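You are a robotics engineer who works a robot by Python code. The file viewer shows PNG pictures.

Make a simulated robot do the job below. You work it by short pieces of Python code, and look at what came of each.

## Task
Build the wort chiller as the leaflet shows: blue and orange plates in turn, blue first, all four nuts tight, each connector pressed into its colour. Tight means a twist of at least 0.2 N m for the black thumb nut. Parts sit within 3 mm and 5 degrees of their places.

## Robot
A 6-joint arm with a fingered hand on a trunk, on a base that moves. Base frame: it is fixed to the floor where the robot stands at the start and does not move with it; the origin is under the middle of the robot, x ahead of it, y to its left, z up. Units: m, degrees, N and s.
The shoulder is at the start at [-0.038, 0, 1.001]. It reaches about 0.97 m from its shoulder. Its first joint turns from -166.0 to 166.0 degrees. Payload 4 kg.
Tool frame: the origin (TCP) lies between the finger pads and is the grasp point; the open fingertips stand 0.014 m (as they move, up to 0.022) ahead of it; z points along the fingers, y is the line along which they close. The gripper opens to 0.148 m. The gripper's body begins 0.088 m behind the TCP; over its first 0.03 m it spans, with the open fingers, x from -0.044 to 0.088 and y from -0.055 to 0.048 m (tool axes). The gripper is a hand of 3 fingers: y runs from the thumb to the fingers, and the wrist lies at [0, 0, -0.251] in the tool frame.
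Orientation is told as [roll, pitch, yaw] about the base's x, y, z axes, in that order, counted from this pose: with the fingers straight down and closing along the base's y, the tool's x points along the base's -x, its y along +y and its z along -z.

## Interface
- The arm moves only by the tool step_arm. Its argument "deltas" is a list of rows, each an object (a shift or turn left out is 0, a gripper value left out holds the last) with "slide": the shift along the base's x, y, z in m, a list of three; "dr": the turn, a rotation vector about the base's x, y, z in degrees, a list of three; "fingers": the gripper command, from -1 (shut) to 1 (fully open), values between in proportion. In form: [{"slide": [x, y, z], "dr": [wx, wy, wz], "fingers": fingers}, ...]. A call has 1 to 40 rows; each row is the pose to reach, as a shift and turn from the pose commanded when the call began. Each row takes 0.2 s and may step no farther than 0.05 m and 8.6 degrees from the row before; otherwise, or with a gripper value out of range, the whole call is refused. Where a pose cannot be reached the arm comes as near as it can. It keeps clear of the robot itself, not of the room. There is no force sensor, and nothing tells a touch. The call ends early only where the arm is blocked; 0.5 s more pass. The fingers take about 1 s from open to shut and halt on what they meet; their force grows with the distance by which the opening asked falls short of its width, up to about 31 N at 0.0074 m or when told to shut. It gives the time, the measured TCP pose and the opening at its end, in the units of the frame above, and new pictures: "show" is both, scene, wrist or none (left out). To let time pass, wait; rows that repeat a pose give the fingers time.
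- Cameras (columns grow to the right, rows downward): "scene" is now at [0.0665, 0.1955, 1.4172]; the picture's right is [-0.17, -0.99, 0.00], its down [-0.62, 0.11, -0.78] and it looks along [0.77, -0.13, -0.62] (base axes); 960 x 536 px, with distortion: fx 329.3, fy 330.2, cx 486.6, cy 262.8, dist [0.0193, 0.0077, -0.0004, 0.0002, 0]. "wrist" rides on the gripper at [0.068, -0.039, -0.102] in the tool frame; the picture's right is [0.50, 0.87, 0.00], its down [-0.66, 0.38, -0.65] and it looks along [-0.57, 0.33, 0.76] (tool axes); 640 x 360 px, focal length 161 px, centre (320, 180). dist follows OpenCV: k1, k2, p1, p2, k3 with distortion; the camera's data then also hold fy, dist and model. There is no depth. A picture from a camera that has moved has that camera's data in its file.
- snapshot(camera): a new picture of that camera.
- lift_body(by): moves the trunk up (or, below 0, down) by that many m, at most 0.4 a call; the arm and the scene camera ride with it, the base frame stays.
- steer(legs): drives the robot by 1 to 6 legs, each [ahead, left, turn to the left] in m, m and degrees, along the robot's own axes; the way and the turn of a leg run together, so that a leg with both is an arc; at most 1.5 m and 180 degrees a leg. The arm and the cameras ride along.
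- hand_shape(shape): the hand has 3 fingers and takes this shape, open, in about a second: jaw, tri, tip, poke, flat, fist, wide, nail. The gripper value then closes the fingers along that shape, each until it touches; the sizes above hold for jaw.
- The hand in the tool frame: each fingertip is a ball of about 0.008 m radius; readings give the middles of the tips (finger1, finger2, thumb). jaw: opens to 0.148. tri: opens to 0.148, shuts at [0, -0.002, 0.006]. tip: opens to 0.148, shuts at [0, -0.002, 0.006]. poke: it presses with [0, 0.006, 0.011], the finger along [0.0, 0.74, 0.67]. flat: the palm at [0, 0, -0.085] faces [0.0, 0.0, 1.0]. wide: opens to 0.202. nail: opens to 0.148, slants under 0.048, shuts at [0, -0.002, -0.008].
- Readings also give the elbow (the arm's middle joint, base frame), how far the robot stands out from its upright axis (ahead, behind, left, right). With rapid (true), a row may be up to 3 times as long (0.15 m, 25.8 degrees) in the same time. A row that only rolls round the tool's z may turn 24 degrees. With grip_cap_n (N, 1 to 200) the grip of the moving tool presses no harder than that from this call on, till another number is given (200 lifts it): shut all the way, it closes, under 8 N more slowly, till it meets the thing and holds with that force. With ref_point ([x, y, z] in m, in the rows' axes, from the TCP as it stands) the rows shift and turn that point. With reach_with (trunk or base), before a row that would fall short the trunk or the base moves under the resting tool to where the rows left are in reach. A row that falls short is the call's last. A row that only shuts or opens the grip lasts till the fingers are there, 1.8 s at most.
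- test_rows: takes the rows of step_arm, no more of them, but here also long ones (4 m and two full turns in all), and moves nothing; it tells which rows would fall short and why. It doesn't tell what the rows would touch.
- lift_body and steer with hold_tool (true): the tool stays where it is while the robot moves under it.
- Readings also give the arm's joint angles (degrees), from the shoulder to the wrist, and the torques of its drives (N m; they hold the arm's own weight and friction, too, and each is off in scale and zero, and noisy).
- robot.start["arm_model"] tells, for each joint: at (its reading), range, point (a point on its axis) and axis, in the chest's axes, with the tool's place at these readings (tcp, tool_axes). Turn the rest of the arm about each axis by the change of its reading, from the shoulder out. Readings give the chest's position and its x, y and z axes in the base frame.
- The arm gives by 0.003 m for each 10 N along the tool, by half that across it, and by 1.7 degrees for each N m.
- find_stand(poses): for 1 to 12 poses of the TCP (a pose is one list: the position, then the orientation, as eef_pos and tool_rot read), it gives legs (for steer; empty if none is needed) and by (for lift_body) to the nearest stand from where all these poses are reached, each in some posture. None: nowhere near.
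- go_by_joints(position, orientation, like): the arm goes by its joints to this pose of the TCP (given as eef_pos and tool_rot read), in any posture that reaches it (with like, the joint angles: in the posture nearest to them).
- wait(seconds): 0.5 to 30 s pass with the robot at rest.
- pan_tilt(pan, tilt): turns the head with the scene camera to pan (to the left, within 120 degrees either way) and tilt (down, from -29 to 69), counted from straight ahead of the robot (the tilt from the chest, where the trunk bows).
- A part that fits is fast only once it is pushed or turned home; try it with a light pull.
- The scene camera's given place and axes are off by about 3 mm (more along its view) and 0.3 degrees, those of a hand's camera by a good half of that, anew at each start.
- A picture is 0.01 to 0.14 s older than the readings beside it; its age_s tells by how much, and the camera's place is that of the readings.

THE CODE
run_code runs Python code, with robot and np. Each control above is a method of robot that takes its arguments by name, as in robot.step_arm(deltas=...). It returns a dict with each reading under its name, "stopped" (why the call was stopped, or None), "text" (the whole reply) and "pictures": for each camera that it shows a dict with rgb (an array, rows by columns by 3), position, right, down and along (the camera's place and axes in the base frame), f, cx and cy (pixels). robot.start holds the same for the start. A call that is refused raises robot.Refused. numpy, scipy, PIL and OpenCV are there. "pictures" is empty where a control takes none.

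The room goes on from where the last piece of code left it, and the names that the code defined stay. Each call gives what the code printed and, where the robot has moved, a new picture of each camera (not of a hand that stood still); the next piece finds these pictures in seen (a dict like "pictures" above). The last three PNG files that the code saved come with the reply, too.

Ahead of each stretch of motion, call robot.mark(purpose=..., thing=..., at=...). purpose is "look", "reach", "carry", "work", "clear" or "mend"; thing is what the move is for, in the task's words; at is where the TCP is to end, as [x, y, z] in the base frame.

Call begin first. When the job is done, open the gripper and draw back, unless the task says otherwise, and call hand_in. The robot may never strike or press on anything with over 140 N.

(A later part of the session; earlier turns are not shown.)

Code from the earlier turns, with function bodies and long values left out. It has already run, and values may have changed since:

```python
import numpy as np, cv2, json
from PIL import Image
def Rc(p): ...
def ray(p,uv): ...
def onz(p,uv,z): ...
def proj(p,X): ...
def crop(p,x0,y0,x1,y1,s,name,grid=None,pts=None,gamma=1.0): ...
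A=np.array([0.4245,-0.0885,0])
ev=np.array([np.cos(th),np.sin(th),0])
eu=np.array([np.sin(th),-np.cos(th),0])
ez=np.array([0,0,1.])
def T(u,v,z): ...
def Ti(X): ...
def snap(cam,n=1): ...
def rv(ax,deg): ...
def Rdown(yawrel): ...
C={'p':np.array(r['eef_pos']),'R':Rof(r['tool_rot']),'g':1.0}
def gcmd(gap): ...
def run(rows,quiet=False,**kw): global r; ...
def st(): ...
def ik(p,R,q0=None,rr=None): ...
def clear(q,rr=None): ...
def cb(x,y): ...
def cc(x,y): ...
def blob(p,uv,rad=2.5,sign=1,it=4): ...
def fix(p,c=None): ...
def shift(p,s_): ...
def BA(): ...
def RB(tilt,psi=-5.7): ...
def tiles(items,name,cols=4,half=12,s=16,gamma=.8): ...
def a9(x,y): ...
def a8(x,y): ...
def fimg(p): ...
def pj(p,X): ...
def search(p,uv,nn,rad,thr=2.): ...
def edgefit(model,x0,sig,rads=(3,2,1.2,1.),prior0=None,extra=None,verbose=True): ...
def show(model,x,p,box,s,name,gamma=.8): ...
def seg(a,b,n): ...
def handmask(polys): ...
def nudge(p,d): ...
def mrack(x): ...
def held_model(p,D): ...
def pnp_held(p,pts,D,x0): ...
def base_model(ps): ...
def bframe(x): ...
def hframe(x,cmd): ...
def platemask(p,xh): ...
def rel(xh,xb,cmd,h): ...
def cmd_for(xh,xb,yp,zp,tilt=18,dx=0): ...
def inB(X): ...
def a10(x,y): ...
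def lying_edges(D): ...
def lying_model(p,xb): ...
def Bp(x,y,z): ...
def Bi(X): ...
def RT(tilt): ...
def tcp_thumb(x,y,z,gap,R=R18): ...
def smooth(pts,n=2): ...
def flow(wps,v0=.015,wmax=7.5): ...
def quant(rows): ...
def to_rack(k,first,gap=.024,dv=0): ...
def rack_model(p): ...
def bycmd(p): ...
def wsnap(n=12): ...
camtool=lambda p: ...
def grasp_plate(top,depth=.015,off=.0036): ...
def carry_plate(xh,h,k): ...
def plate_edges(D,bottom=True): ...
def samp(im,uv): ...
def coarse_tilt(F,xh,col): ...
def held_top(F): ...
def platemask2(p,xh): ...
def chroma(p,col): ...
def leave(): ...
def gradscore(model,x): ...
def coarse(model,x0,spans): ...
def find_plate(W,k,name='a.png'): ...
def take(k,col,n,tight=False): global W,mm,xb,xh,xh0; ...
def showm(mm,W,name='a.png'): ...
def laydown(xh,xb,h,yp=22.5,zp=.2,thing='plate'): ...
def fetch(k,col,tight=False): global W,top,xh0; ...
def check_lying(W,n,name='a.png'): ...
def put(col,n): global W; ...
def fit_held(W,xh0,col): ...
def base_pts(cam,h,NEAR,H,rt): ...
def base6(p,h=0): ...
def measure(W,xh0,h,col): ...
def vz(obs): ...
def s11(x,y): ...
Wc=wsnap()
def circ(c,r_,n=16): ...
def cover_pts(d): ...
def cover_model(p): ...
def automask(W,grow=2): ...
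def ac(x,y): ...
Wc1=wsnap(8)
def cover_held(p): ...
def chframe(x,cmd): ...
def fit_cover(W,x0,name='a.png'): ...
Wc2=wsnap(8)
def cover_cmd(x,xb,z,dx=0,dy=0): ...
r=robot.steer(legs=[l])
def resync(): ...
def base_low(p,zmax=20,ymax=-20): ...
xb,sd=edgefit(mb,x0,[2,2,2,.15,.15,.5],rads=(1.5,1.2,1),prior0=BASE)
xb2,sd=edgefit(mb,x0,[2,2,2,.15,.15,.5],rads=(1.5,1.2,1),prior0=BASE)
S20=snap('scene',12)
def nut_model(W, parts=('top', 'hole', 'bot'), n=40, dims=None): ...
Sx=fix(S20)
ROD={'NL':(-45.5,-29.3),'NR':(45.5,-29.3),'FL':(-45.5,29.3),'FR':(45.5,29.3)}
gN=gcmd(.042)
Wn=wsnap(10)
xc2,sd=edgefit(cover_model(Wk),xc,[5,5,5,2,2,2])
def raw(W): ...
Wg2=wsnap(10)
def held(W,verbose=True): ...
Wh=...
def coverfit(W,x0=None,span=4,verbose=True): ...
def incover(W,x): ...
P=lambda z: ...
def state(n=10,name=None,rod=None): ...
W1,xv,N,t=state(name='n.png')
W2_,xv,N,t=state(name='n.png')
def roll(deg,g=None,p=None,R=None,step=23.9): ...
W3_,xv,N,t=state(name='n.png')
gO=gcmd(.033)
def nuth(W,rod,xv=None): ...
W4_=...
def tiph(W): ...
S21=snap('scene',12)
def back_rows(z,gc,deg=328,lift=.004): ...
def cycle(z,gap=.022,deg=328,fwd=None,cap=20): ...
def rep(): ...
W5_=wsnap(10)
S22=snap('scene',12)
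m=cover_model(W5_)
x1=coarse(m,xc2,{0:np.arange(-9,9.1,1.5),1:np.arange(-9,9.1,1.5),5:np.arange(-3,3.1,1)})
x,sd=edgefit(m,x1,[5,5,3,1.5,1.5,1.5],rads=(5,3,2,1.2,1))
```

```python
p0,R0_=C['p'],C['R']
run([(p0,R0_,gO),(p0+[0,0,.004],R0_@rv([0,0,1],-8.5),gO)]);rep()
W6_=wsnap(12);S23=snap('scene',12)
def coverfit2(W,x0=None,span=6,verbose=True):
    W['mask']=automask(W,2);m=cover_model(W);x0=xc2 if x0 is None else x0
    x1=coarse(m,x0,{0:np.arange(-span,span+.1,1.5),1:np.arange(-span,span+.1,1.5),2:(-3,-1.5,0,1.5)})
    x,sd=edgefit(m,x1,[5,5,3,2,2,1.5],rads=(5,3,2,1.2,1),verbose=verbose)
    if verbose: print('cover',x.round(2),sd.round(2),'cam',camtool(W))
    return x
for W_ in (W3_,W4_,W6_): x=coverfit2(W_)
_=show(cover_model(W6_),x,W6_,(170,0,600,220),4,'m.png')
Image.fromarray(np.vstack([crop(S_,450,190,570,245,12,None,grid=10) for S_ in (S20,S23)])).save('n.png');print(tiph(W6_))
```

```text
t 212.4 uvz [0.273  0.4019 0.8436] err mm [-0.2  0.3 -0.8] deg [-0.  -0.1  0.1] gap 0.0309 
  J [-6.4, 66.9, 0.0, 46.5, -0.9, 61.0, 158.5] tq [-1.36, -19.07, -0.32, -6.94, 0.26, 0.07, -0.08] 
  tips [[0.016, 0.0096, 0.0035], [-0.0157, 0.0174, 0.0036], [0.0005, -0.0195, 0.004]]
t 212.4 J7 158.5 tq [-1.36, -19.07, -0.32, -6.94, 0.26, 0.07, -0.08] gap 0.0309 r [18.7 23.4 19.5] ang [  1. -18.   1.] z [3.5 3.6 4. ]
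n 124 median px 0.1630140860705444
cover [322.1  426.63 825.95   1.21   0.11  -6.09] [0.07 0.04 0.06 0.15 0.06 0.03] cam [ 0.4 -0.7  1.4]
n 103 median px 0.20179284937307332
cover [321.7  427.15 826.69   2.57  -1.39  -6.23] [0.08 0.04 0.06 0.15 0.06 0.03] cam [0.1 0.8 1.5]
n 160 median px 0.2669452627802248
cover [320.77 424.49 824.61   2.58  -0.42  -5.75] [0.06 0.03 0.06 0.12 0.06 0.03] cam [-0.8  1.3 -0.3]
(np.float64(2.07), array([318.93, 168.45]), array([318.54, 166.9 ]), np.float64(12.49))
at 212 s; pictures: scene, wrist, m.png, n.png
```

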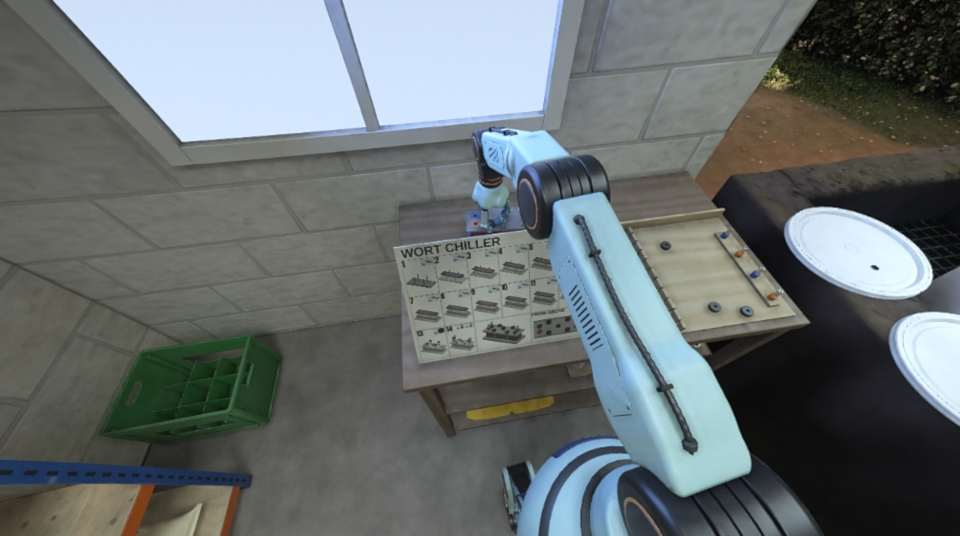

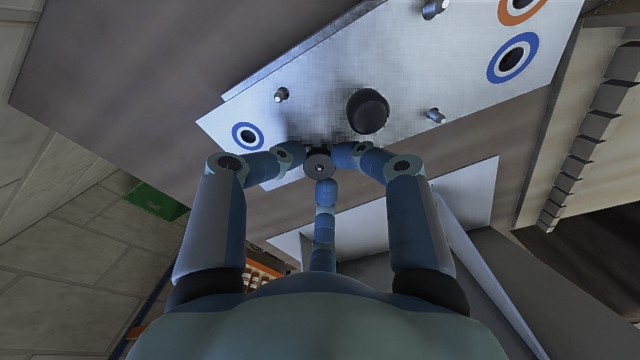

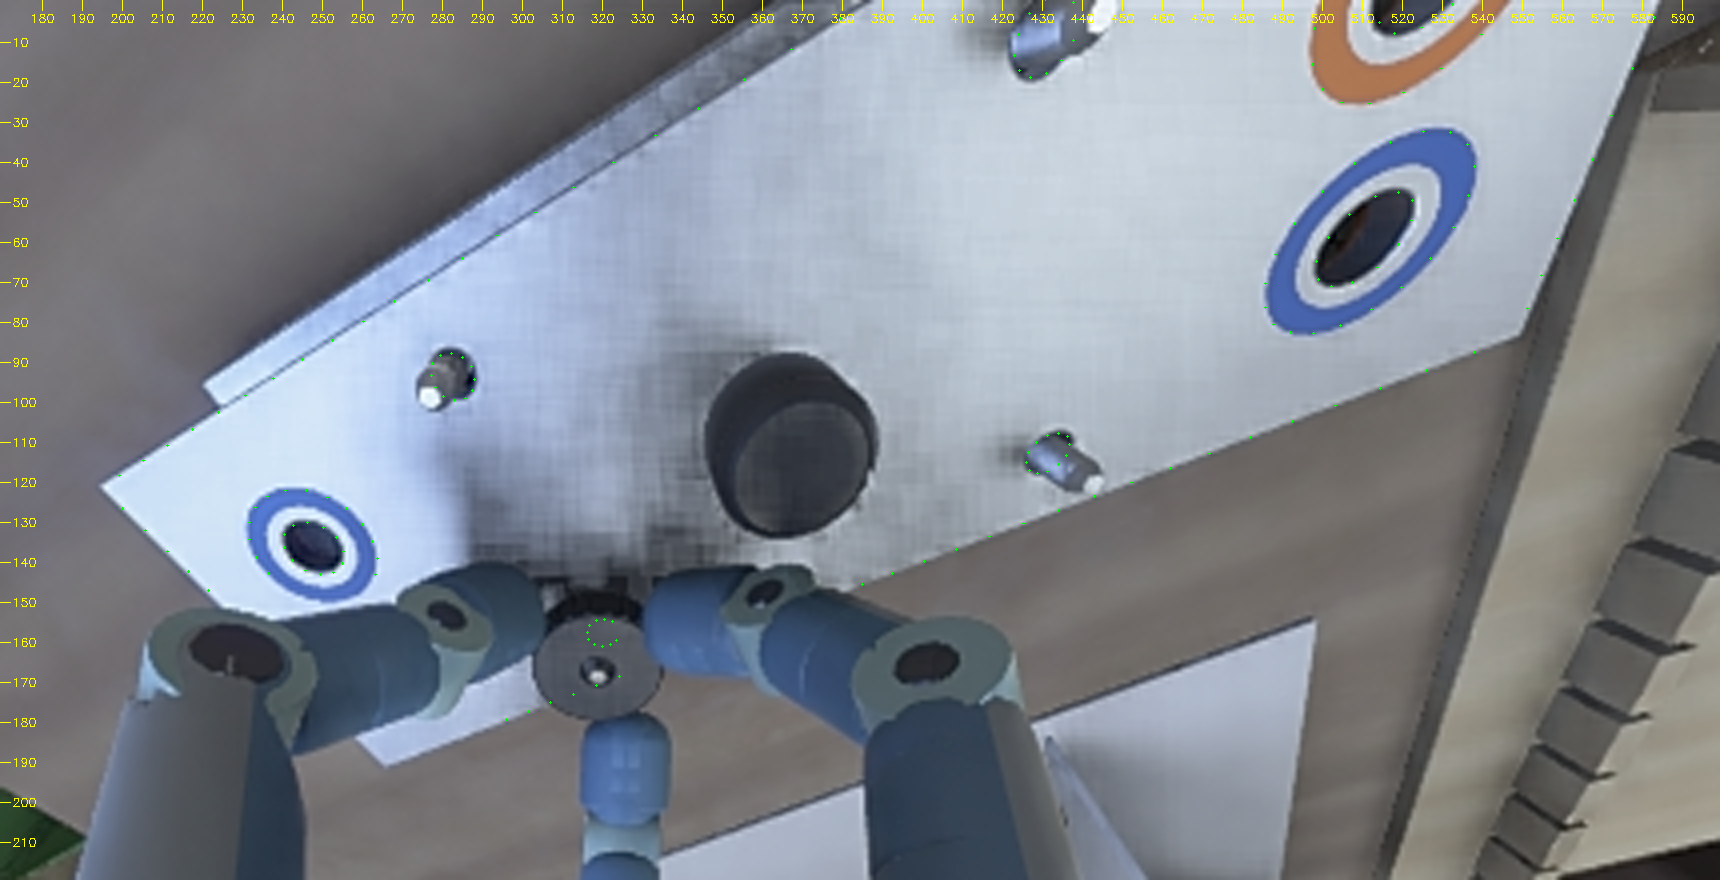

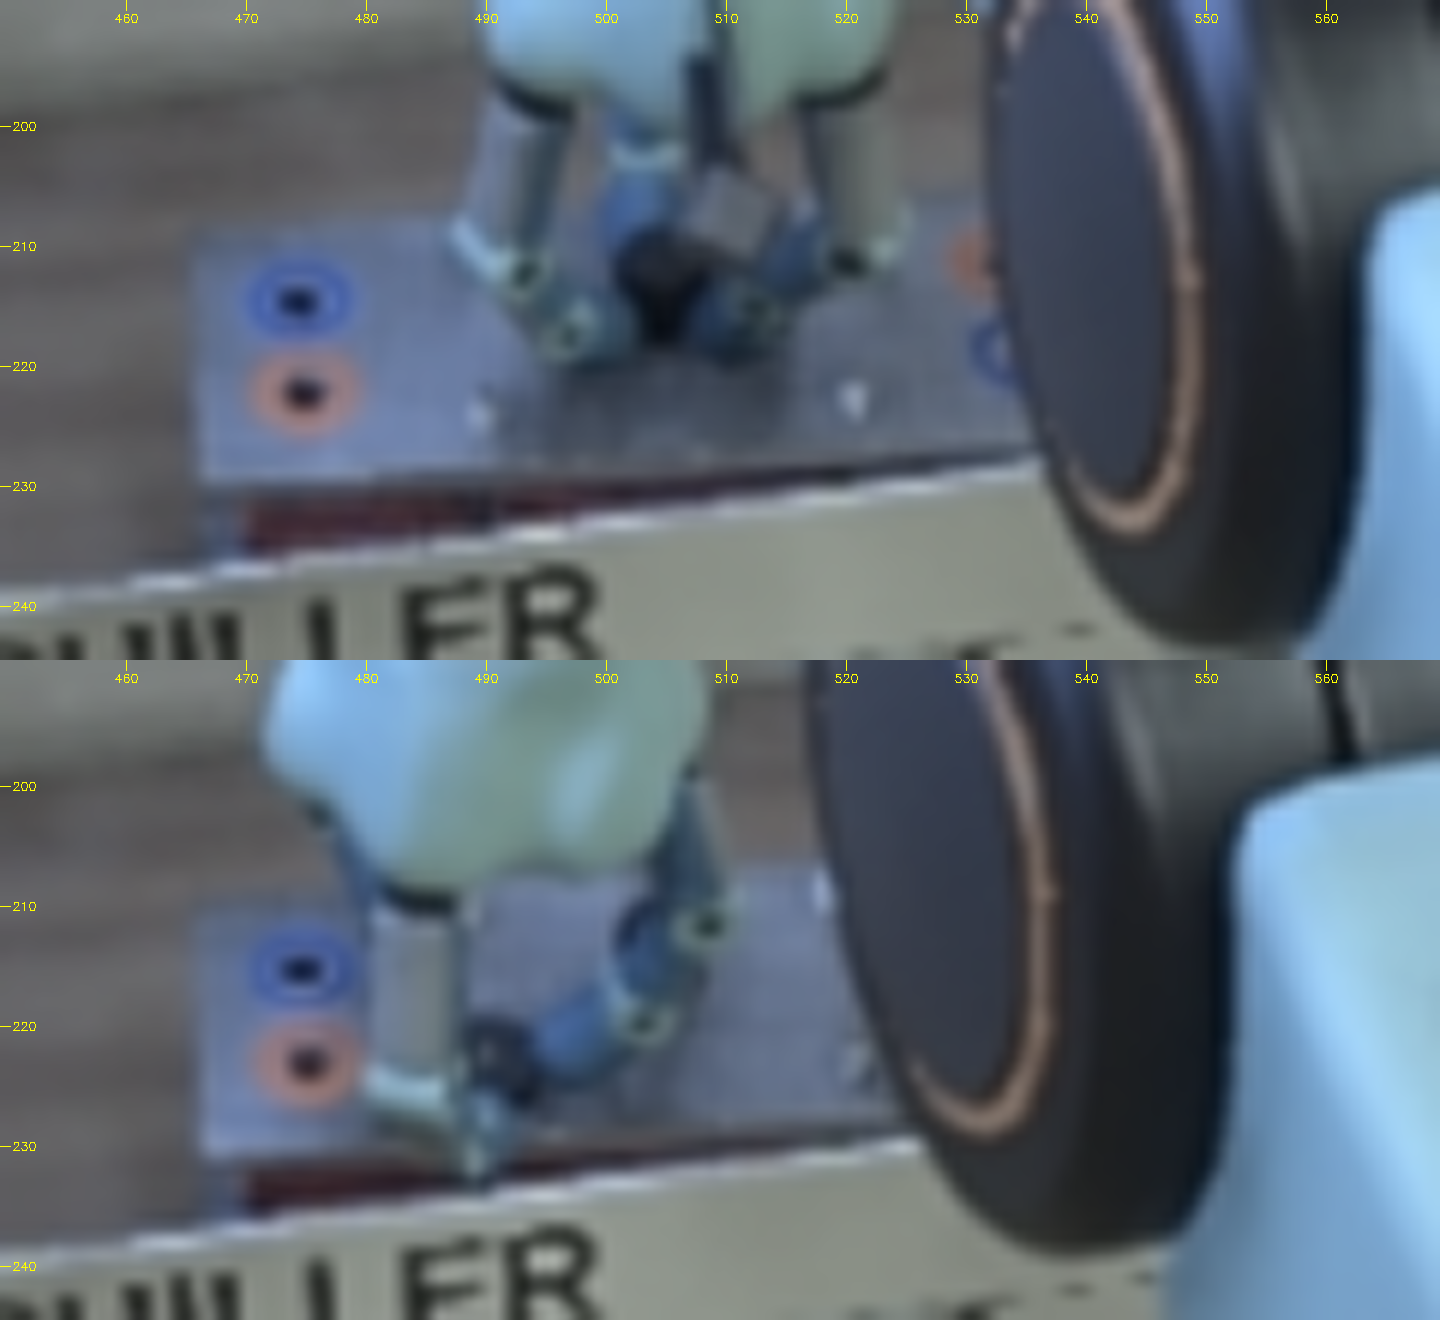

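```python
print(xb,xb2)
for nm,W_,pts in [('W6',W6_,{'FL':(277,98.7),'NR':(442.7,120.3),'NL':(318.9,168.5)}),('W5',W5_,{'FL':(259.2,112.8),'NR':(433.5,109),'NL':(314.05,174.5)}),('Wh',Wh,{'FL':(255.1,122.1),'NR':(393.4,35.0)})]:
    for k,uv in pts.items():
        print(nm,k,(Ti(onz(W_,uv,.8388))*1e3).round(1),'expected',(Ti(Bp(*ROD[k],66.2))*1e3).round(1))
print('base corner',(Ti(onz(W6_,(220.3,95.5),.7726))*1e3).round(1),Bi(onz(W6_,(220.3,95.5),.7726)).round(1),Bi(onz(W6_,(380,0),.7726)).round(1))
# fixed things: table corner, leaflet stand
print('table corner W6',Ti(onz(W6_,(10,104),.763))*1e3,'W3',Ti(onz(W3_,(56,145.5),.763))*1e3,'W5',Ti(onz(W5_,(50,145.5),.763))*1e3)
a=crop(W3_,170,0,600,220,4,None,grid=10,gamma=.8);b=crop(W4_,170,0,600,220,4,None,grid=10,gamma=.8)
Image.fromarray(np.vstack([a,b])).save('n.png')
```

```text
[319.7181 425.5932 772.6079   0.0264  -0.0751  -5.6056] [319.467  424.4664 771.8306   0.0134  -0.1085  -5.7715]
W6 FL [277.6 459.1 838.8] expected [278.1 459.2 838.8]
W6 NR [362.8 391.3 838.8] expected [363.4 392.5 838.8]
W6 NL [271.4 400.4 838.8] expected [272.8 400.8 838.8]
W5 FL [272.7 459.8 838.8] expected [278.1 459.2 838.8]
W5 NR [356.4 392.5 838.8] expected [363.4 392.5 838.8]
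W5 NL [266.2 400.8 838.8] expected [272.8 400.8 838.8]
Wh FL [279.  459.9 838.8] expected [278.1 459.2 838.8]
Wh NR [364.  392.5 838.8] expected [363.4 392.5 838.8]
base corner [209.7 484.5 772.6] [-116.    48.3    0.1] [38.2 42.3 -0. ]
table corner W6 [  5.6436 597.2519 763.    ] W3 [  4.4651 598.5932 763.    ] W5 [  4.2031 601.0363 763.    ]
at 212 s; pictures: n.png
```

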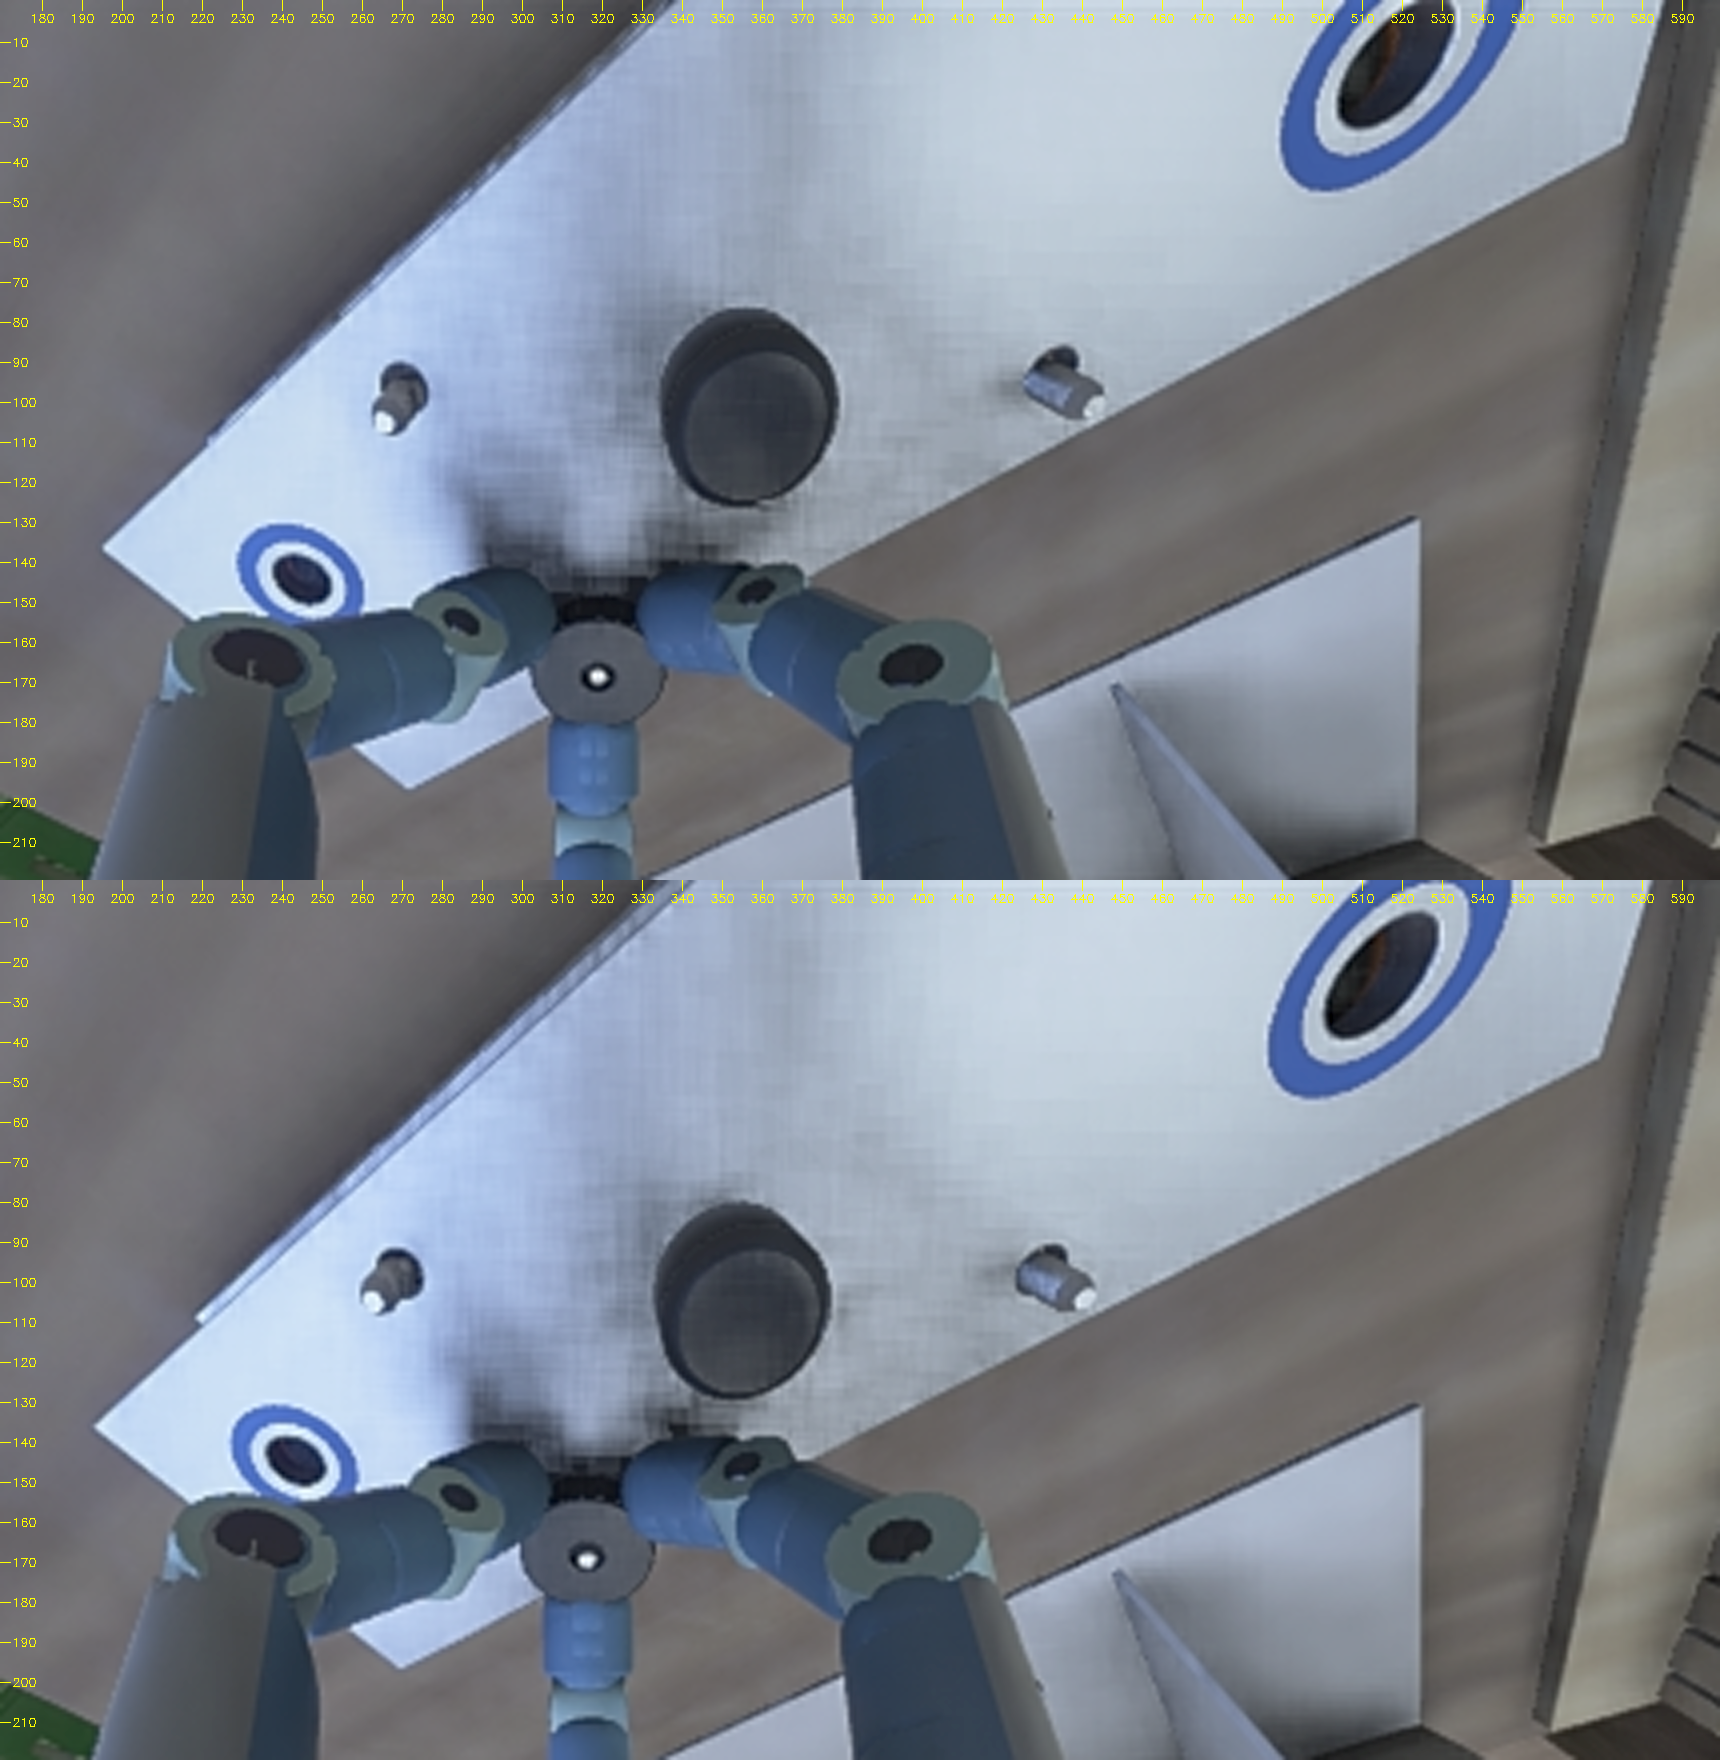

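```python
def ortho(W,z,u0,u1,v0,v1,res=.001):
    uu,vv=np.meshgrid(np.arange(u0,u1,res),np.arange(v1,v0,-res));X=A+uu[...,None]*eu+vv[...,None]*ev+z*ez
    q=(proj(W,X.reshape(-1,3)) if 'dist' in W else pj(W,X.reshape(-1,3))).reshape(uu.shape+(2,)).astype(np.float32)
    return cv2.remap(W['f32'] if 'f32' in W else W['rgb'].astype(np.float32),q[...,0],q[...,1],cv2.INTER_CUBIC)
for z in (.765,.767,.770,.773):
    o=[]
    for nm,W_ in [('Wn',Wn),('Wg2',Wg2),('Wc',Wc),('Wc1',Wc1),('Wc2',Wc2),('S',Sx)]:
        a=ortho(W_,z,.82,.85,-.01,.04,.00025).mean((1,2));g_=-np.diff(cv2.GaussianBlur(a[:,None],(0,0),2)[:,0]);i=g_[:130].argmax();o.append((nm,round(40-(i+.5)*.25,1)))
    print(z,o)
ims=[np.clip(ortho(W_,.767,.72,.92,-.01,.11,.0004),0,255).astype(np.uint8) for W_ in (Wn,Wg2,Wc,Wc1,Wc2,Sx)]
Image.fromarray(np.vstack([np.hstack(ims[:3]),np.hstack(ims[3:])])).save('n.png')
ims=[]
for nm in ['W14','W7','W13','W6','W2','W5']:
    W_=globals()[nm];uv=pj(W_,T(.775,.065,.778))[0] ;print(nm,Ti(W_['position']).round(3),uv.round())
    u0,v0=int(np.clip(uv[0]-25,0,590)),int(np.clip(uv[1]-25,0,310));ims.append(crop(W_,u0,v0,u0+50,v0+50,12,None,gamma=.7))
Image.fromarray(np.vstack([np.hstack(ims[:3]),np.hstack(ims[3:])])).save('m.png')
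```

```text
0.765 [('Wn', np.float64(19.4)), ('Wg2', np.float64(19.4)), ('Wc', np.float64(14.6)), ('Wc1', np.float64(13.1)), ('Wc2', np.float64(14.9)), ('S', np.float64(19.9))]
0.767 [('Wn', np.float64(19.4)), ('Wg2', np.float64(19.1)), ('Wc', np.float64(16.9)), ('Wc1', np.float64(16.1)), ('Wc2', np.float64(16.9)), ('S', np.float64(19.1))]
0.77 [('Wn', np.float64(19.1)), ('Wg2', np.float64(18.9)), ('Wc', np.float64(20.4)), ('Wc1', np.float64(20.9)), ('Wc2', np.float64(19.9)), ('S', np.float64(18.1))]
0.773 [('Wn', np.float64(18.6)), ('Wg2', np.float64(18.4)), ('Wc', np.float64(23.6)), ('Wc1', np.float64(25.4)), ('Wc2', np.float64(23.1)), ('S', np.float64(17.4))]
W14 [0.546 0.042 0.916] [257. 226.]
W7 [0.545 0.011 0.914] [276. 233.]
W13 [0.545 0.043 0.948] [262. 209.]
W6 [0.548 0.014 0.948] [280. 214.]
W2 [ 0.645 -0.126  1.188] [230.  96.]
W5 [0.574 0.003 1.338] [235.  14.]
at 212 s; pictures: n.png, m.png
```

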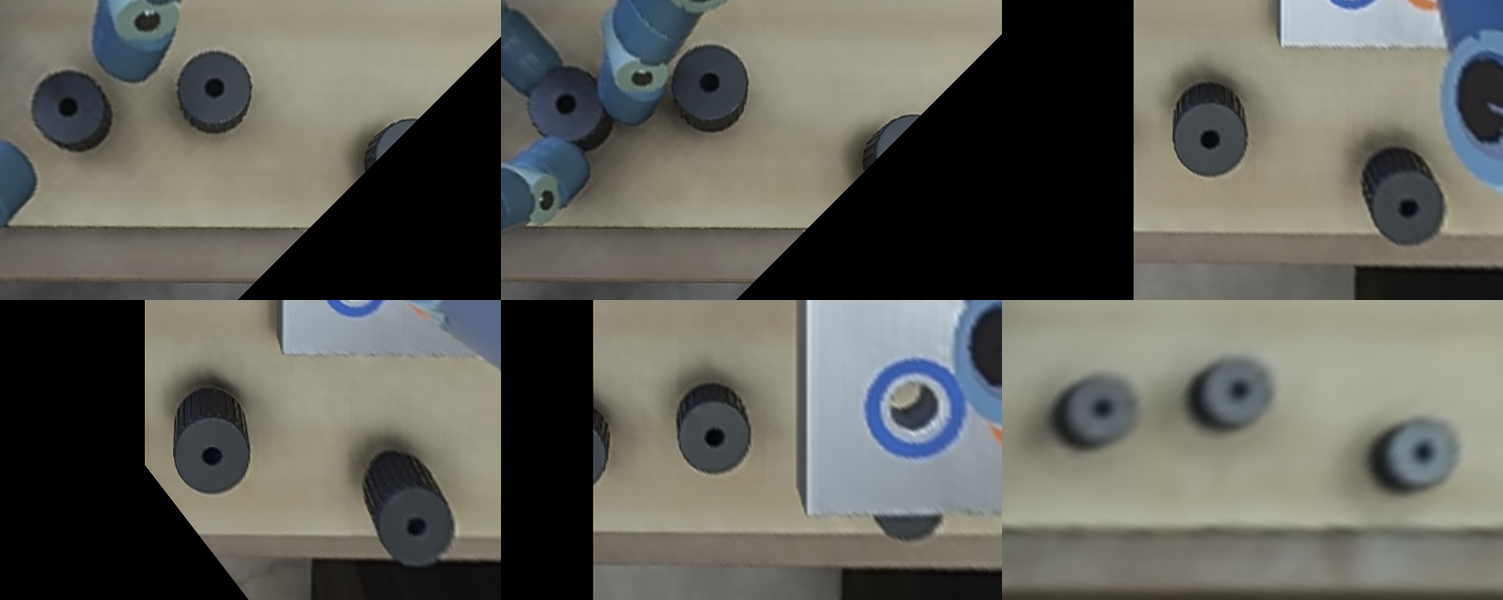

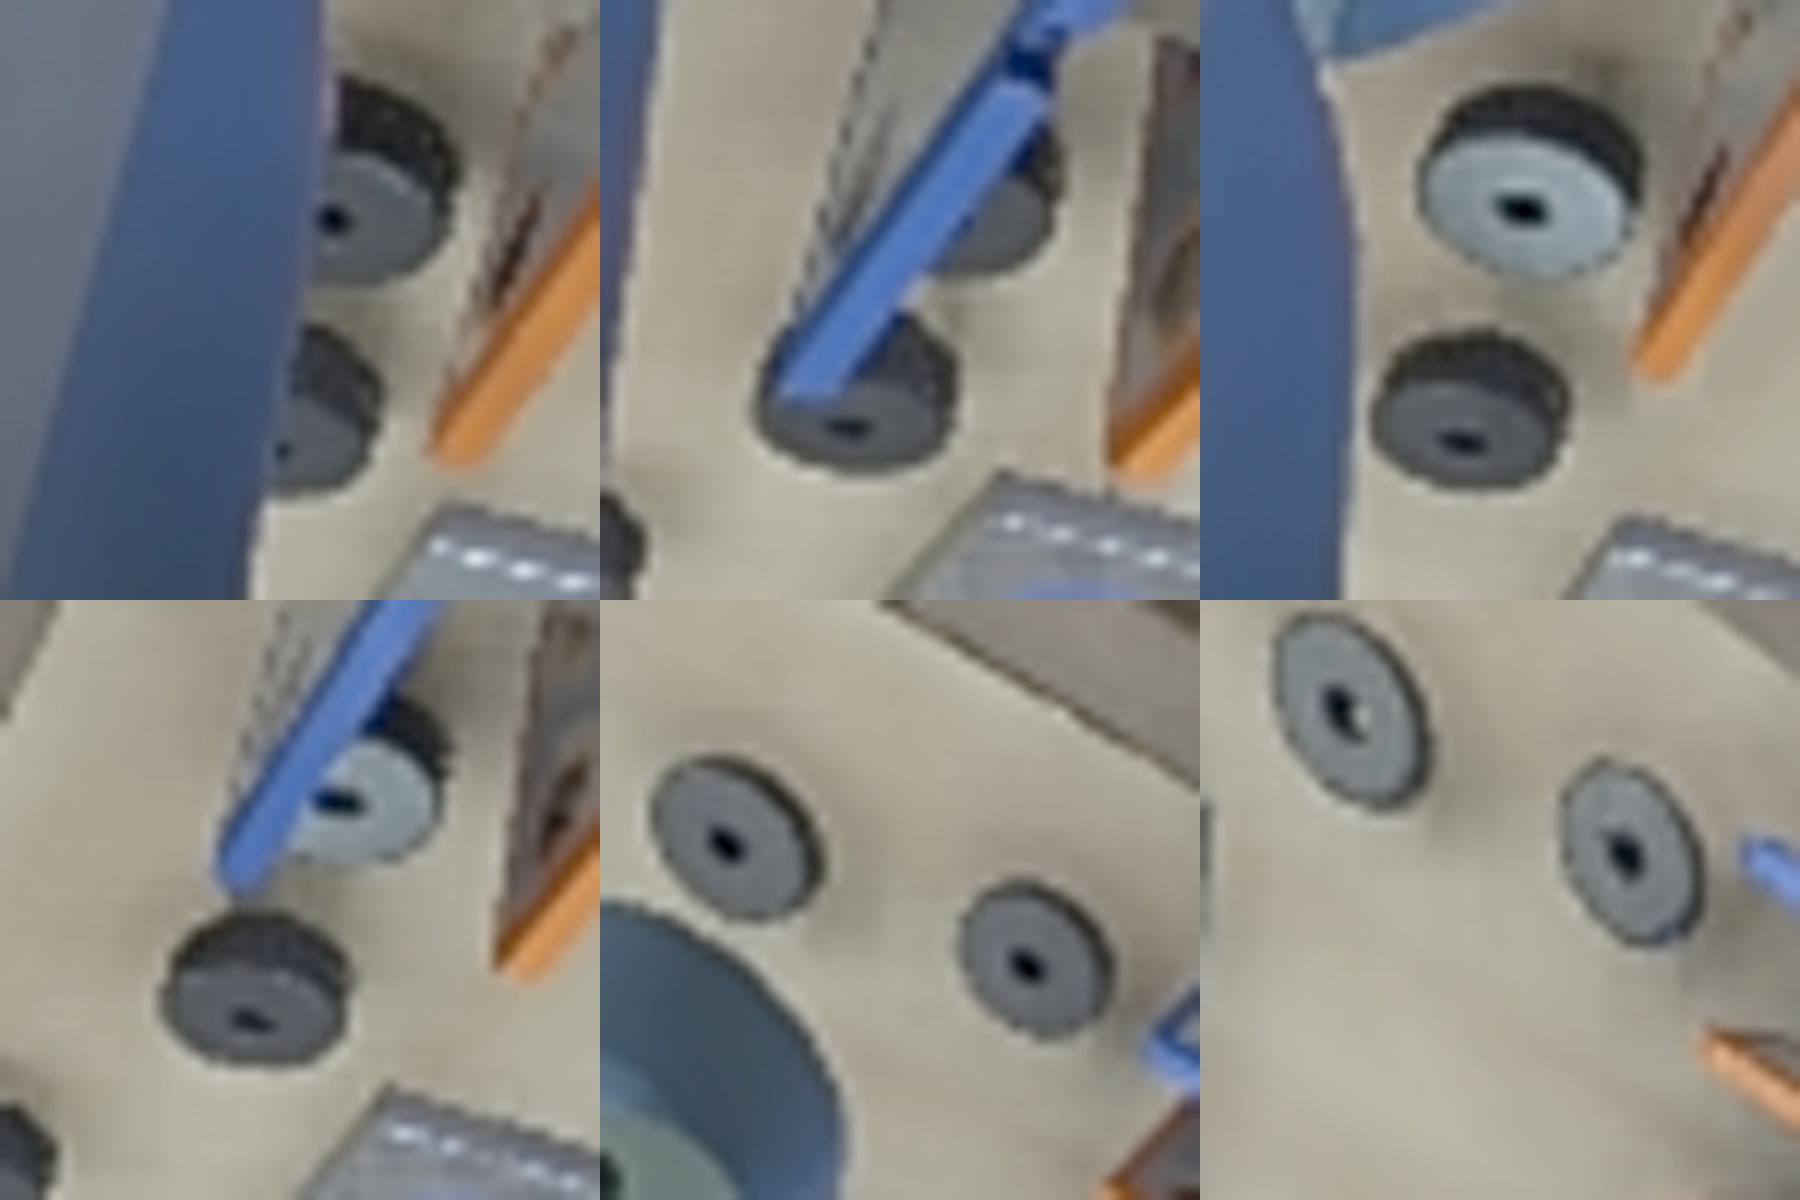

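```python
robot.mark(purpose='clear',thing='black thumb nut',at=list(P(870)))
run([(P(846),C['R'],gN),(P(853),C['R'],gN),(P(865),C['R']@rv([0,0,1],-5),gN),(P(875),C['R']@rv([0,0,1],-12),gN)]);rep()
W7_=wsnap(12);x=coverfit2(W7_)
def corners(x):
    c,R_=bframe(x);return {k:round(float((c+R_@np.array([*v,0])*1e-3)[2]*1e3-772.6),1) for k,v in ROD.items()}
print(corners(x),corners(xc2));_=show(cover_model(W7_),x,W7_,(170,0,600,220),4,'m.png')
```

```text
t 213.7 uvz [0.2739 0.403  0.8742] err mm [ 0.7  1.4 -0.8] deg [ 0.1 -0.2 -0.1] gap 0.043 
  J [-6.4, 63.6, 0.0, 47.8, -0.9, 62.7, 146.5] tq [-0.78, -18.41, -0.38, -6.88, -0.03, -0.04, -0.05] 
  tips [[0.0252, 0.0146, 0.0056], [-0.0251, 0.0151, 0.0058], [0.0007, -0.0288, 0.0059]]
t 213.7 J7 146.5 tq [-0.78, -18.41, -0.38, -6.88, -0.03, -0.04, -0.05] gap 0.043 r [29.1 29.3 28.8] ang [ 0. -1.  1.] z [5.6 5.8 5.9]
n 228 median px 0.23850128796491085
cover [320.25 424.21 823.35   1.81  -0.45  -5.66] [0.07 0.03 0.07 0.11 0.07 0.03] cam [0.4 0.7 0.1]
{'NL': 49.5, 'NR': 50.2, 'FL': 51.3, 'FR': 52.0} {'NL': 53.2, 'NR': 53.3, 'FL': 52.5, 'FR': 52.6}
at 214 s; pictures: scene, wrist, m.png
```

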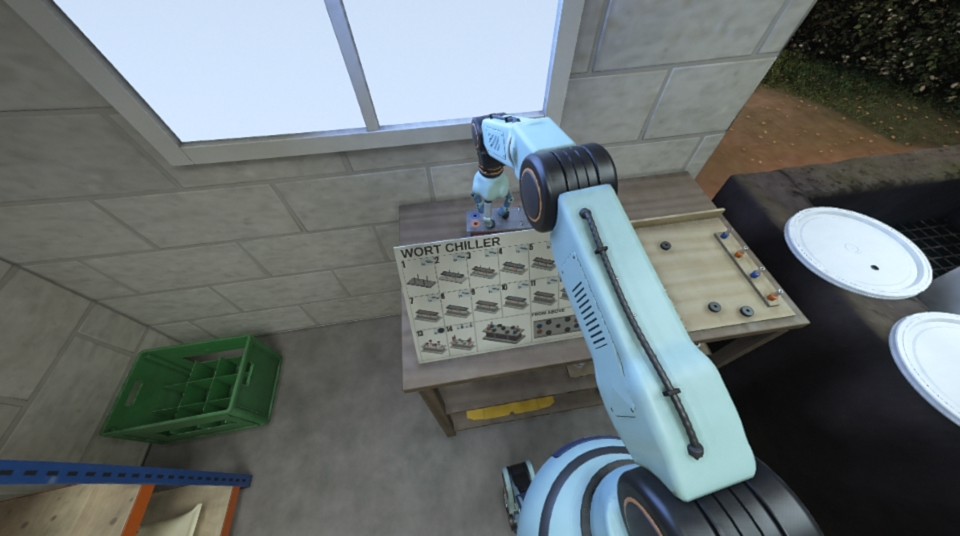

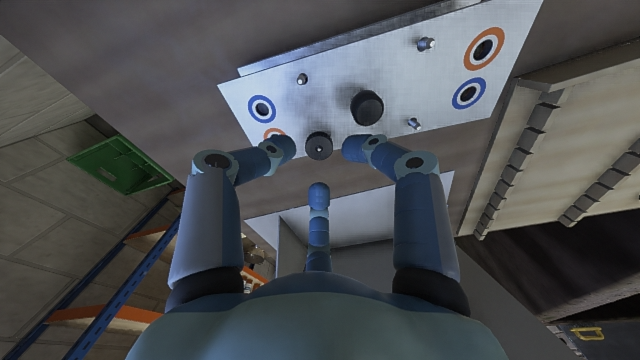

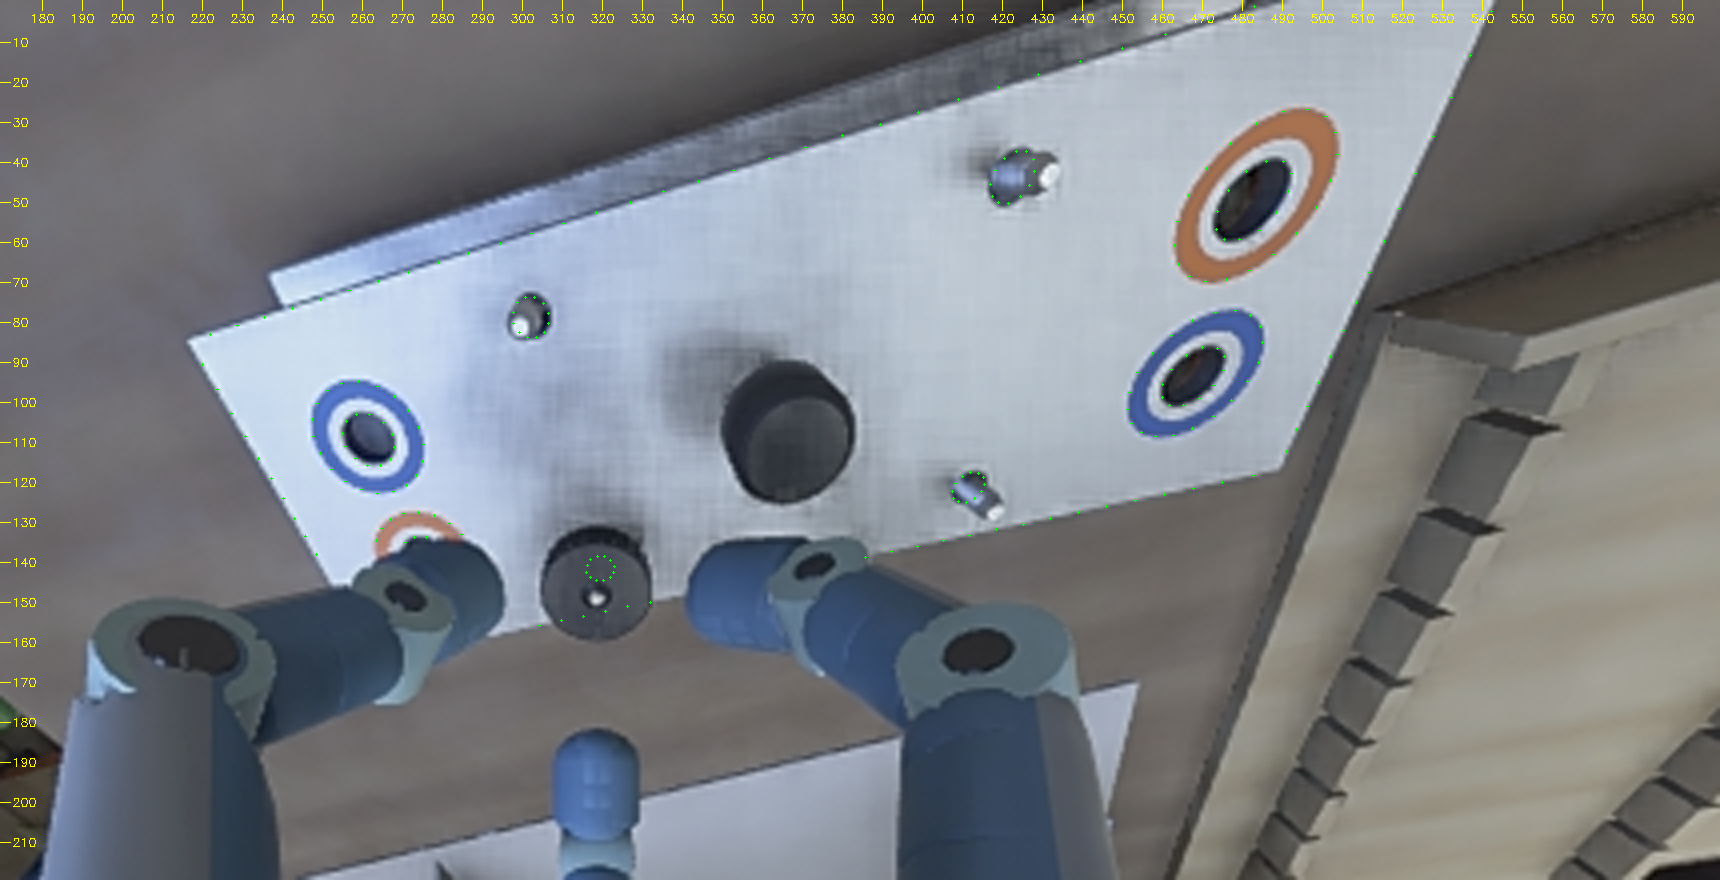

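```python
def check(rows):
    q=r['joint angles'];o=[]
    for x_ in rows: q,e=ik(x_[0],x_[1],q);o.append((clear(q).min(),abs(q[6]),abs(q[0]),e,q[3]))
    o=np.array(o);print('rows',len(rows),'clear',o[:,0].min(),'|J7|',o[:,1].max().round(),'|J1|',o[:,2].max().round(),'ik',o[:,3].max().round(2),'elbow min',o[:,4].min().round(),'end',q.round())
    assert o[:,1].max()<170.5 and o[:,2].max()<165 and o[:,3].max()<.5 and o[:,0].min()>.09
pB=T(.8045,.0693,.7813)
robot.mark(purpose='reach',thing='black thumb nut',at=list(pB))
rows=flow([(T(.31,.395,.91),Rdown(-215),gN,.04,.03),(T(.61,.33,.925),Rdown(-160),gN,.048,.12),(pB+[0,0,.07],Rdown(-98),gN,.04,.04),(pB+[0,0,.018],Rdown(-90),gN,.010)],v0=.02,wmax=8)
check(rows);run(rows);Wn2=wsnap(10)
def lying(W,guess,ztop=779.6):
    W['mask']=automask(W,1);m=nut_model(W,dims=(13.9,10,3.28));x0=coarse(m,[*guess[:2],ztop],{0:np.arange(-6,6.1,1),1:np.arange(-6,6.1,1)})
    x,sd=edgefit(m,x0,[3,3,.01],rads=(2,1.2,1),verbose=False);x2,sd=edgefit(m,x,[3,3,5],rads=(1.2,1),verbose=False)
    print('nut',x.round(2),'free',x2.round(2),'cam',camtool(W));return x,m
x,m=lying(Wn2,Ti(pB)*1e3);_=show(m,x,Wn2,(270,110,370,200),10,'n.png')
```

```text
rows 20 clear 0.154 |J7| 138.0 |J1| 52.0 ik 0.0 elbow min 51.0 end [ 52.  56.   0.  85.   8.  36. -58.]
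t 218.1 uvz [0.8054 0.0686 0.7995] err mm [ 0.9 -0.7  0.2] deg [ 0.2 -0.1  0. ] gap 0.0429 
  J [51.8, 55.9, 0.0, 85.5, 7.9, 35.2, -58.0] tq [1.16, -15.76, -0.31, -5.16, 0.04, 0.01, -0.13] 
  tips [[0.0252, 0.0146, 0.0056], [-0.0257, 0.0144, 0.0068], [0.0007, -0.0288, 0.0059]]
nut [803.68  69.29 779.6 ] free [803.82  69.37 779.39] cam [ 0.5 -2.1  0.7]
at 218 s; pictures: scene, wrist, n.png
```

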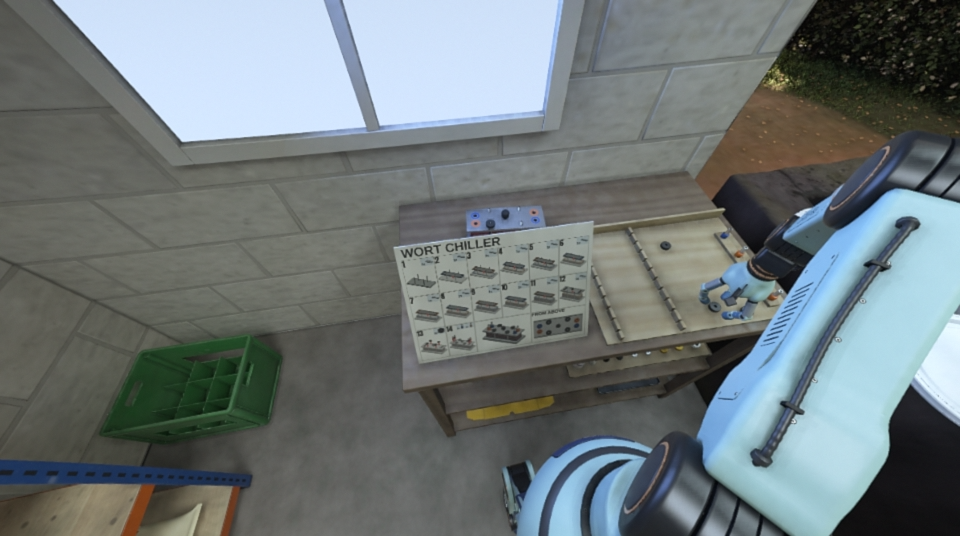

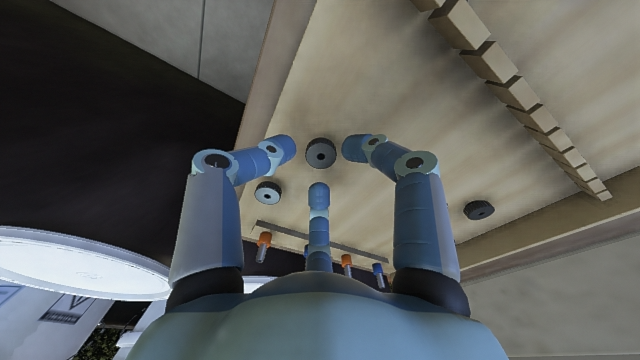

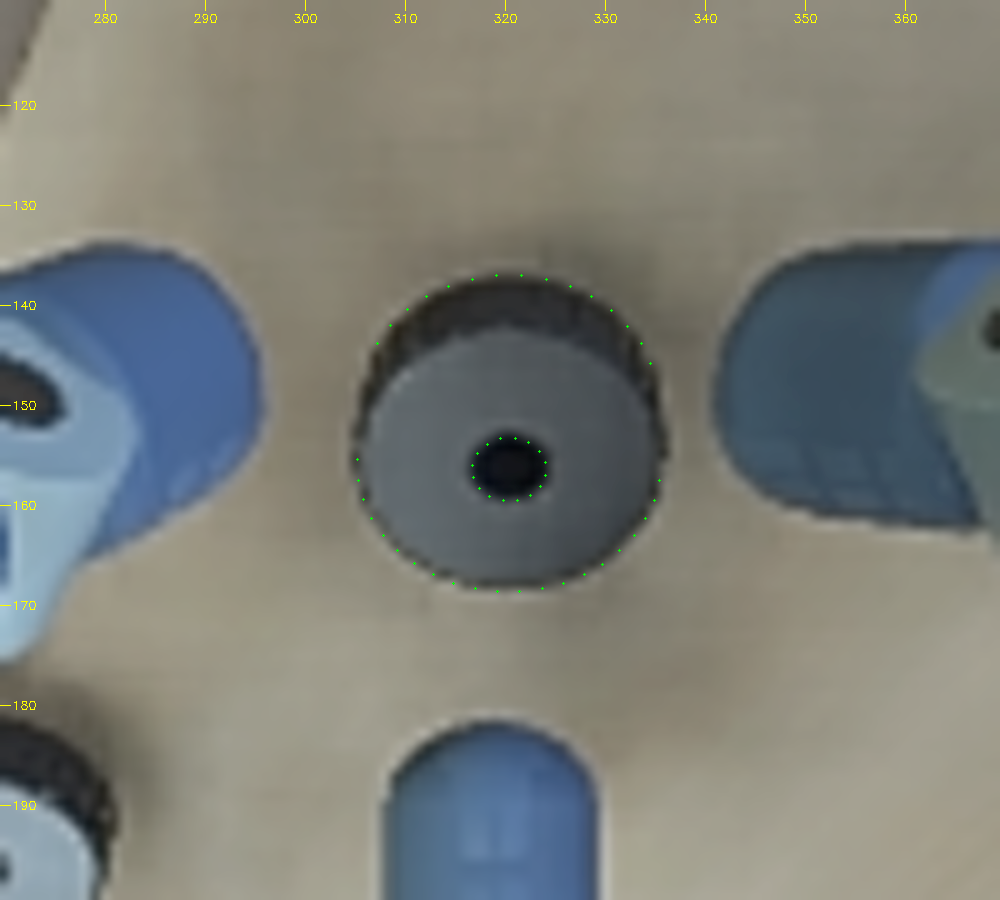

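```python
pB=T(.8038,.0695,.7813);Rg=C['R']
run([(pB+[0,0,.009],Rg,gN),(pB+[0,0,.003],Rg,gN),(pB,Rg,gN),(pB,Rg,-1)],grip_cap_n=8);Wg3=wsnap(8);x,t,m=held(Wg3);rep()
hovr=T(.3634,.3925,.8645)
assert -1<t[2]<4 and np.hypot(t[0],t[1])<2
robot.mark(purpose='carry',thing='black thumb nut',at=list(hovr))
rows=flow([(pB+[0,0,.025],Rg,-1,.018,.005),(pB+[0,0,.08],Rdown(-72),-1,.035,.03),(T(.62,.32,.925),Rdown(-2),-1,.048,.12),(hovr+[0.0,0,.045],Rdown(64),-1,.035,.04),(hovr,Rdown(76),-1,.008)],v0=.008,wmax=8.3)
check(rows);run(rows);Wh2=wsnap(12);x,t,m=held(Wh2);xh=coverfit2(Wh2);print(corners(xh));crop(Wh2,120,0,520,270,4,'n.png',grid=20,gamma=.8)
```

```text
t 219.6 uvz [0.8041 0.0685 0.7825] err mm [ 0.3 -1.   1.2] deg [ 0.1 -0.1  0. ] gap 0.0319 
  J [51.5, 57.9, 0.0, 84.6, 7.9, 34.1, -57.8] tq [0.44, -14.23, -0.29, -4.4, 0.06, -0.15, -0.07] 
  tips [[0.0198, 0.0119, 0.0045], [-0.0186, 0.0112, 0.006], [0.0, -0.0227, 0.0067]]
nut free fit [ 1.2  -1.22  1.33] tips centre [ 0.81 -0.2 ] r 22.51 -> top centre [ 0.48 -0.82  2.44]
t 219.6 J7 -57.8 tq [0.44, -14.23, -0.29, -4.4, 0.06, -0.15, -0.07] gap 0.0319 r [23.1 21.7 22.7] ang [ 1. -1.  0.] z [4.5 6.  6.7]
rows 24 clear 0.154 |J7| 167.0 |J1| 52.0 ik 0.0 elbow min 54.0 end [   1.   62.    0.   54.    0.   59. -167.]
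t 224.9 uvz [0.3653 0.3913 0.8642] err mm [ 1.9 -1.2 -0.3] deg [-0.1  0.2  0.3] gap 0.0244 
  J [1.3, 61.4, 0.0, 54.5, 0.4, 58.5, -167.7] tq [-0.5, -17.96, -0.3, -6.5, -0.04, -0.17, -0.07] 
  tips [[0.0169, 0.009, 0.0049], [-0.015, 0.0085, 0.005], [0.0005, -0.0188, 0.0054]]
nut free fit [ 1.57 -2.38  1.92] tips centre [ 1.09 -0.41] r 18.4 -> top centre [ 0.38 -1.75  3.76]
n 196 median px 0.16331126622203115
cover [320.59 427.78 823.82   1.08  -0.39  -6.33] [0.05 0.05 0.1  0.23 0.07 0.03] cam [ 0.1 -0.2  1.1]
{'NL': 50.4, 'NR': 51.0, 'FL': 51.5, 'FR': 52.1}
at 225 s; pictures: scene, wrist, n.png
```

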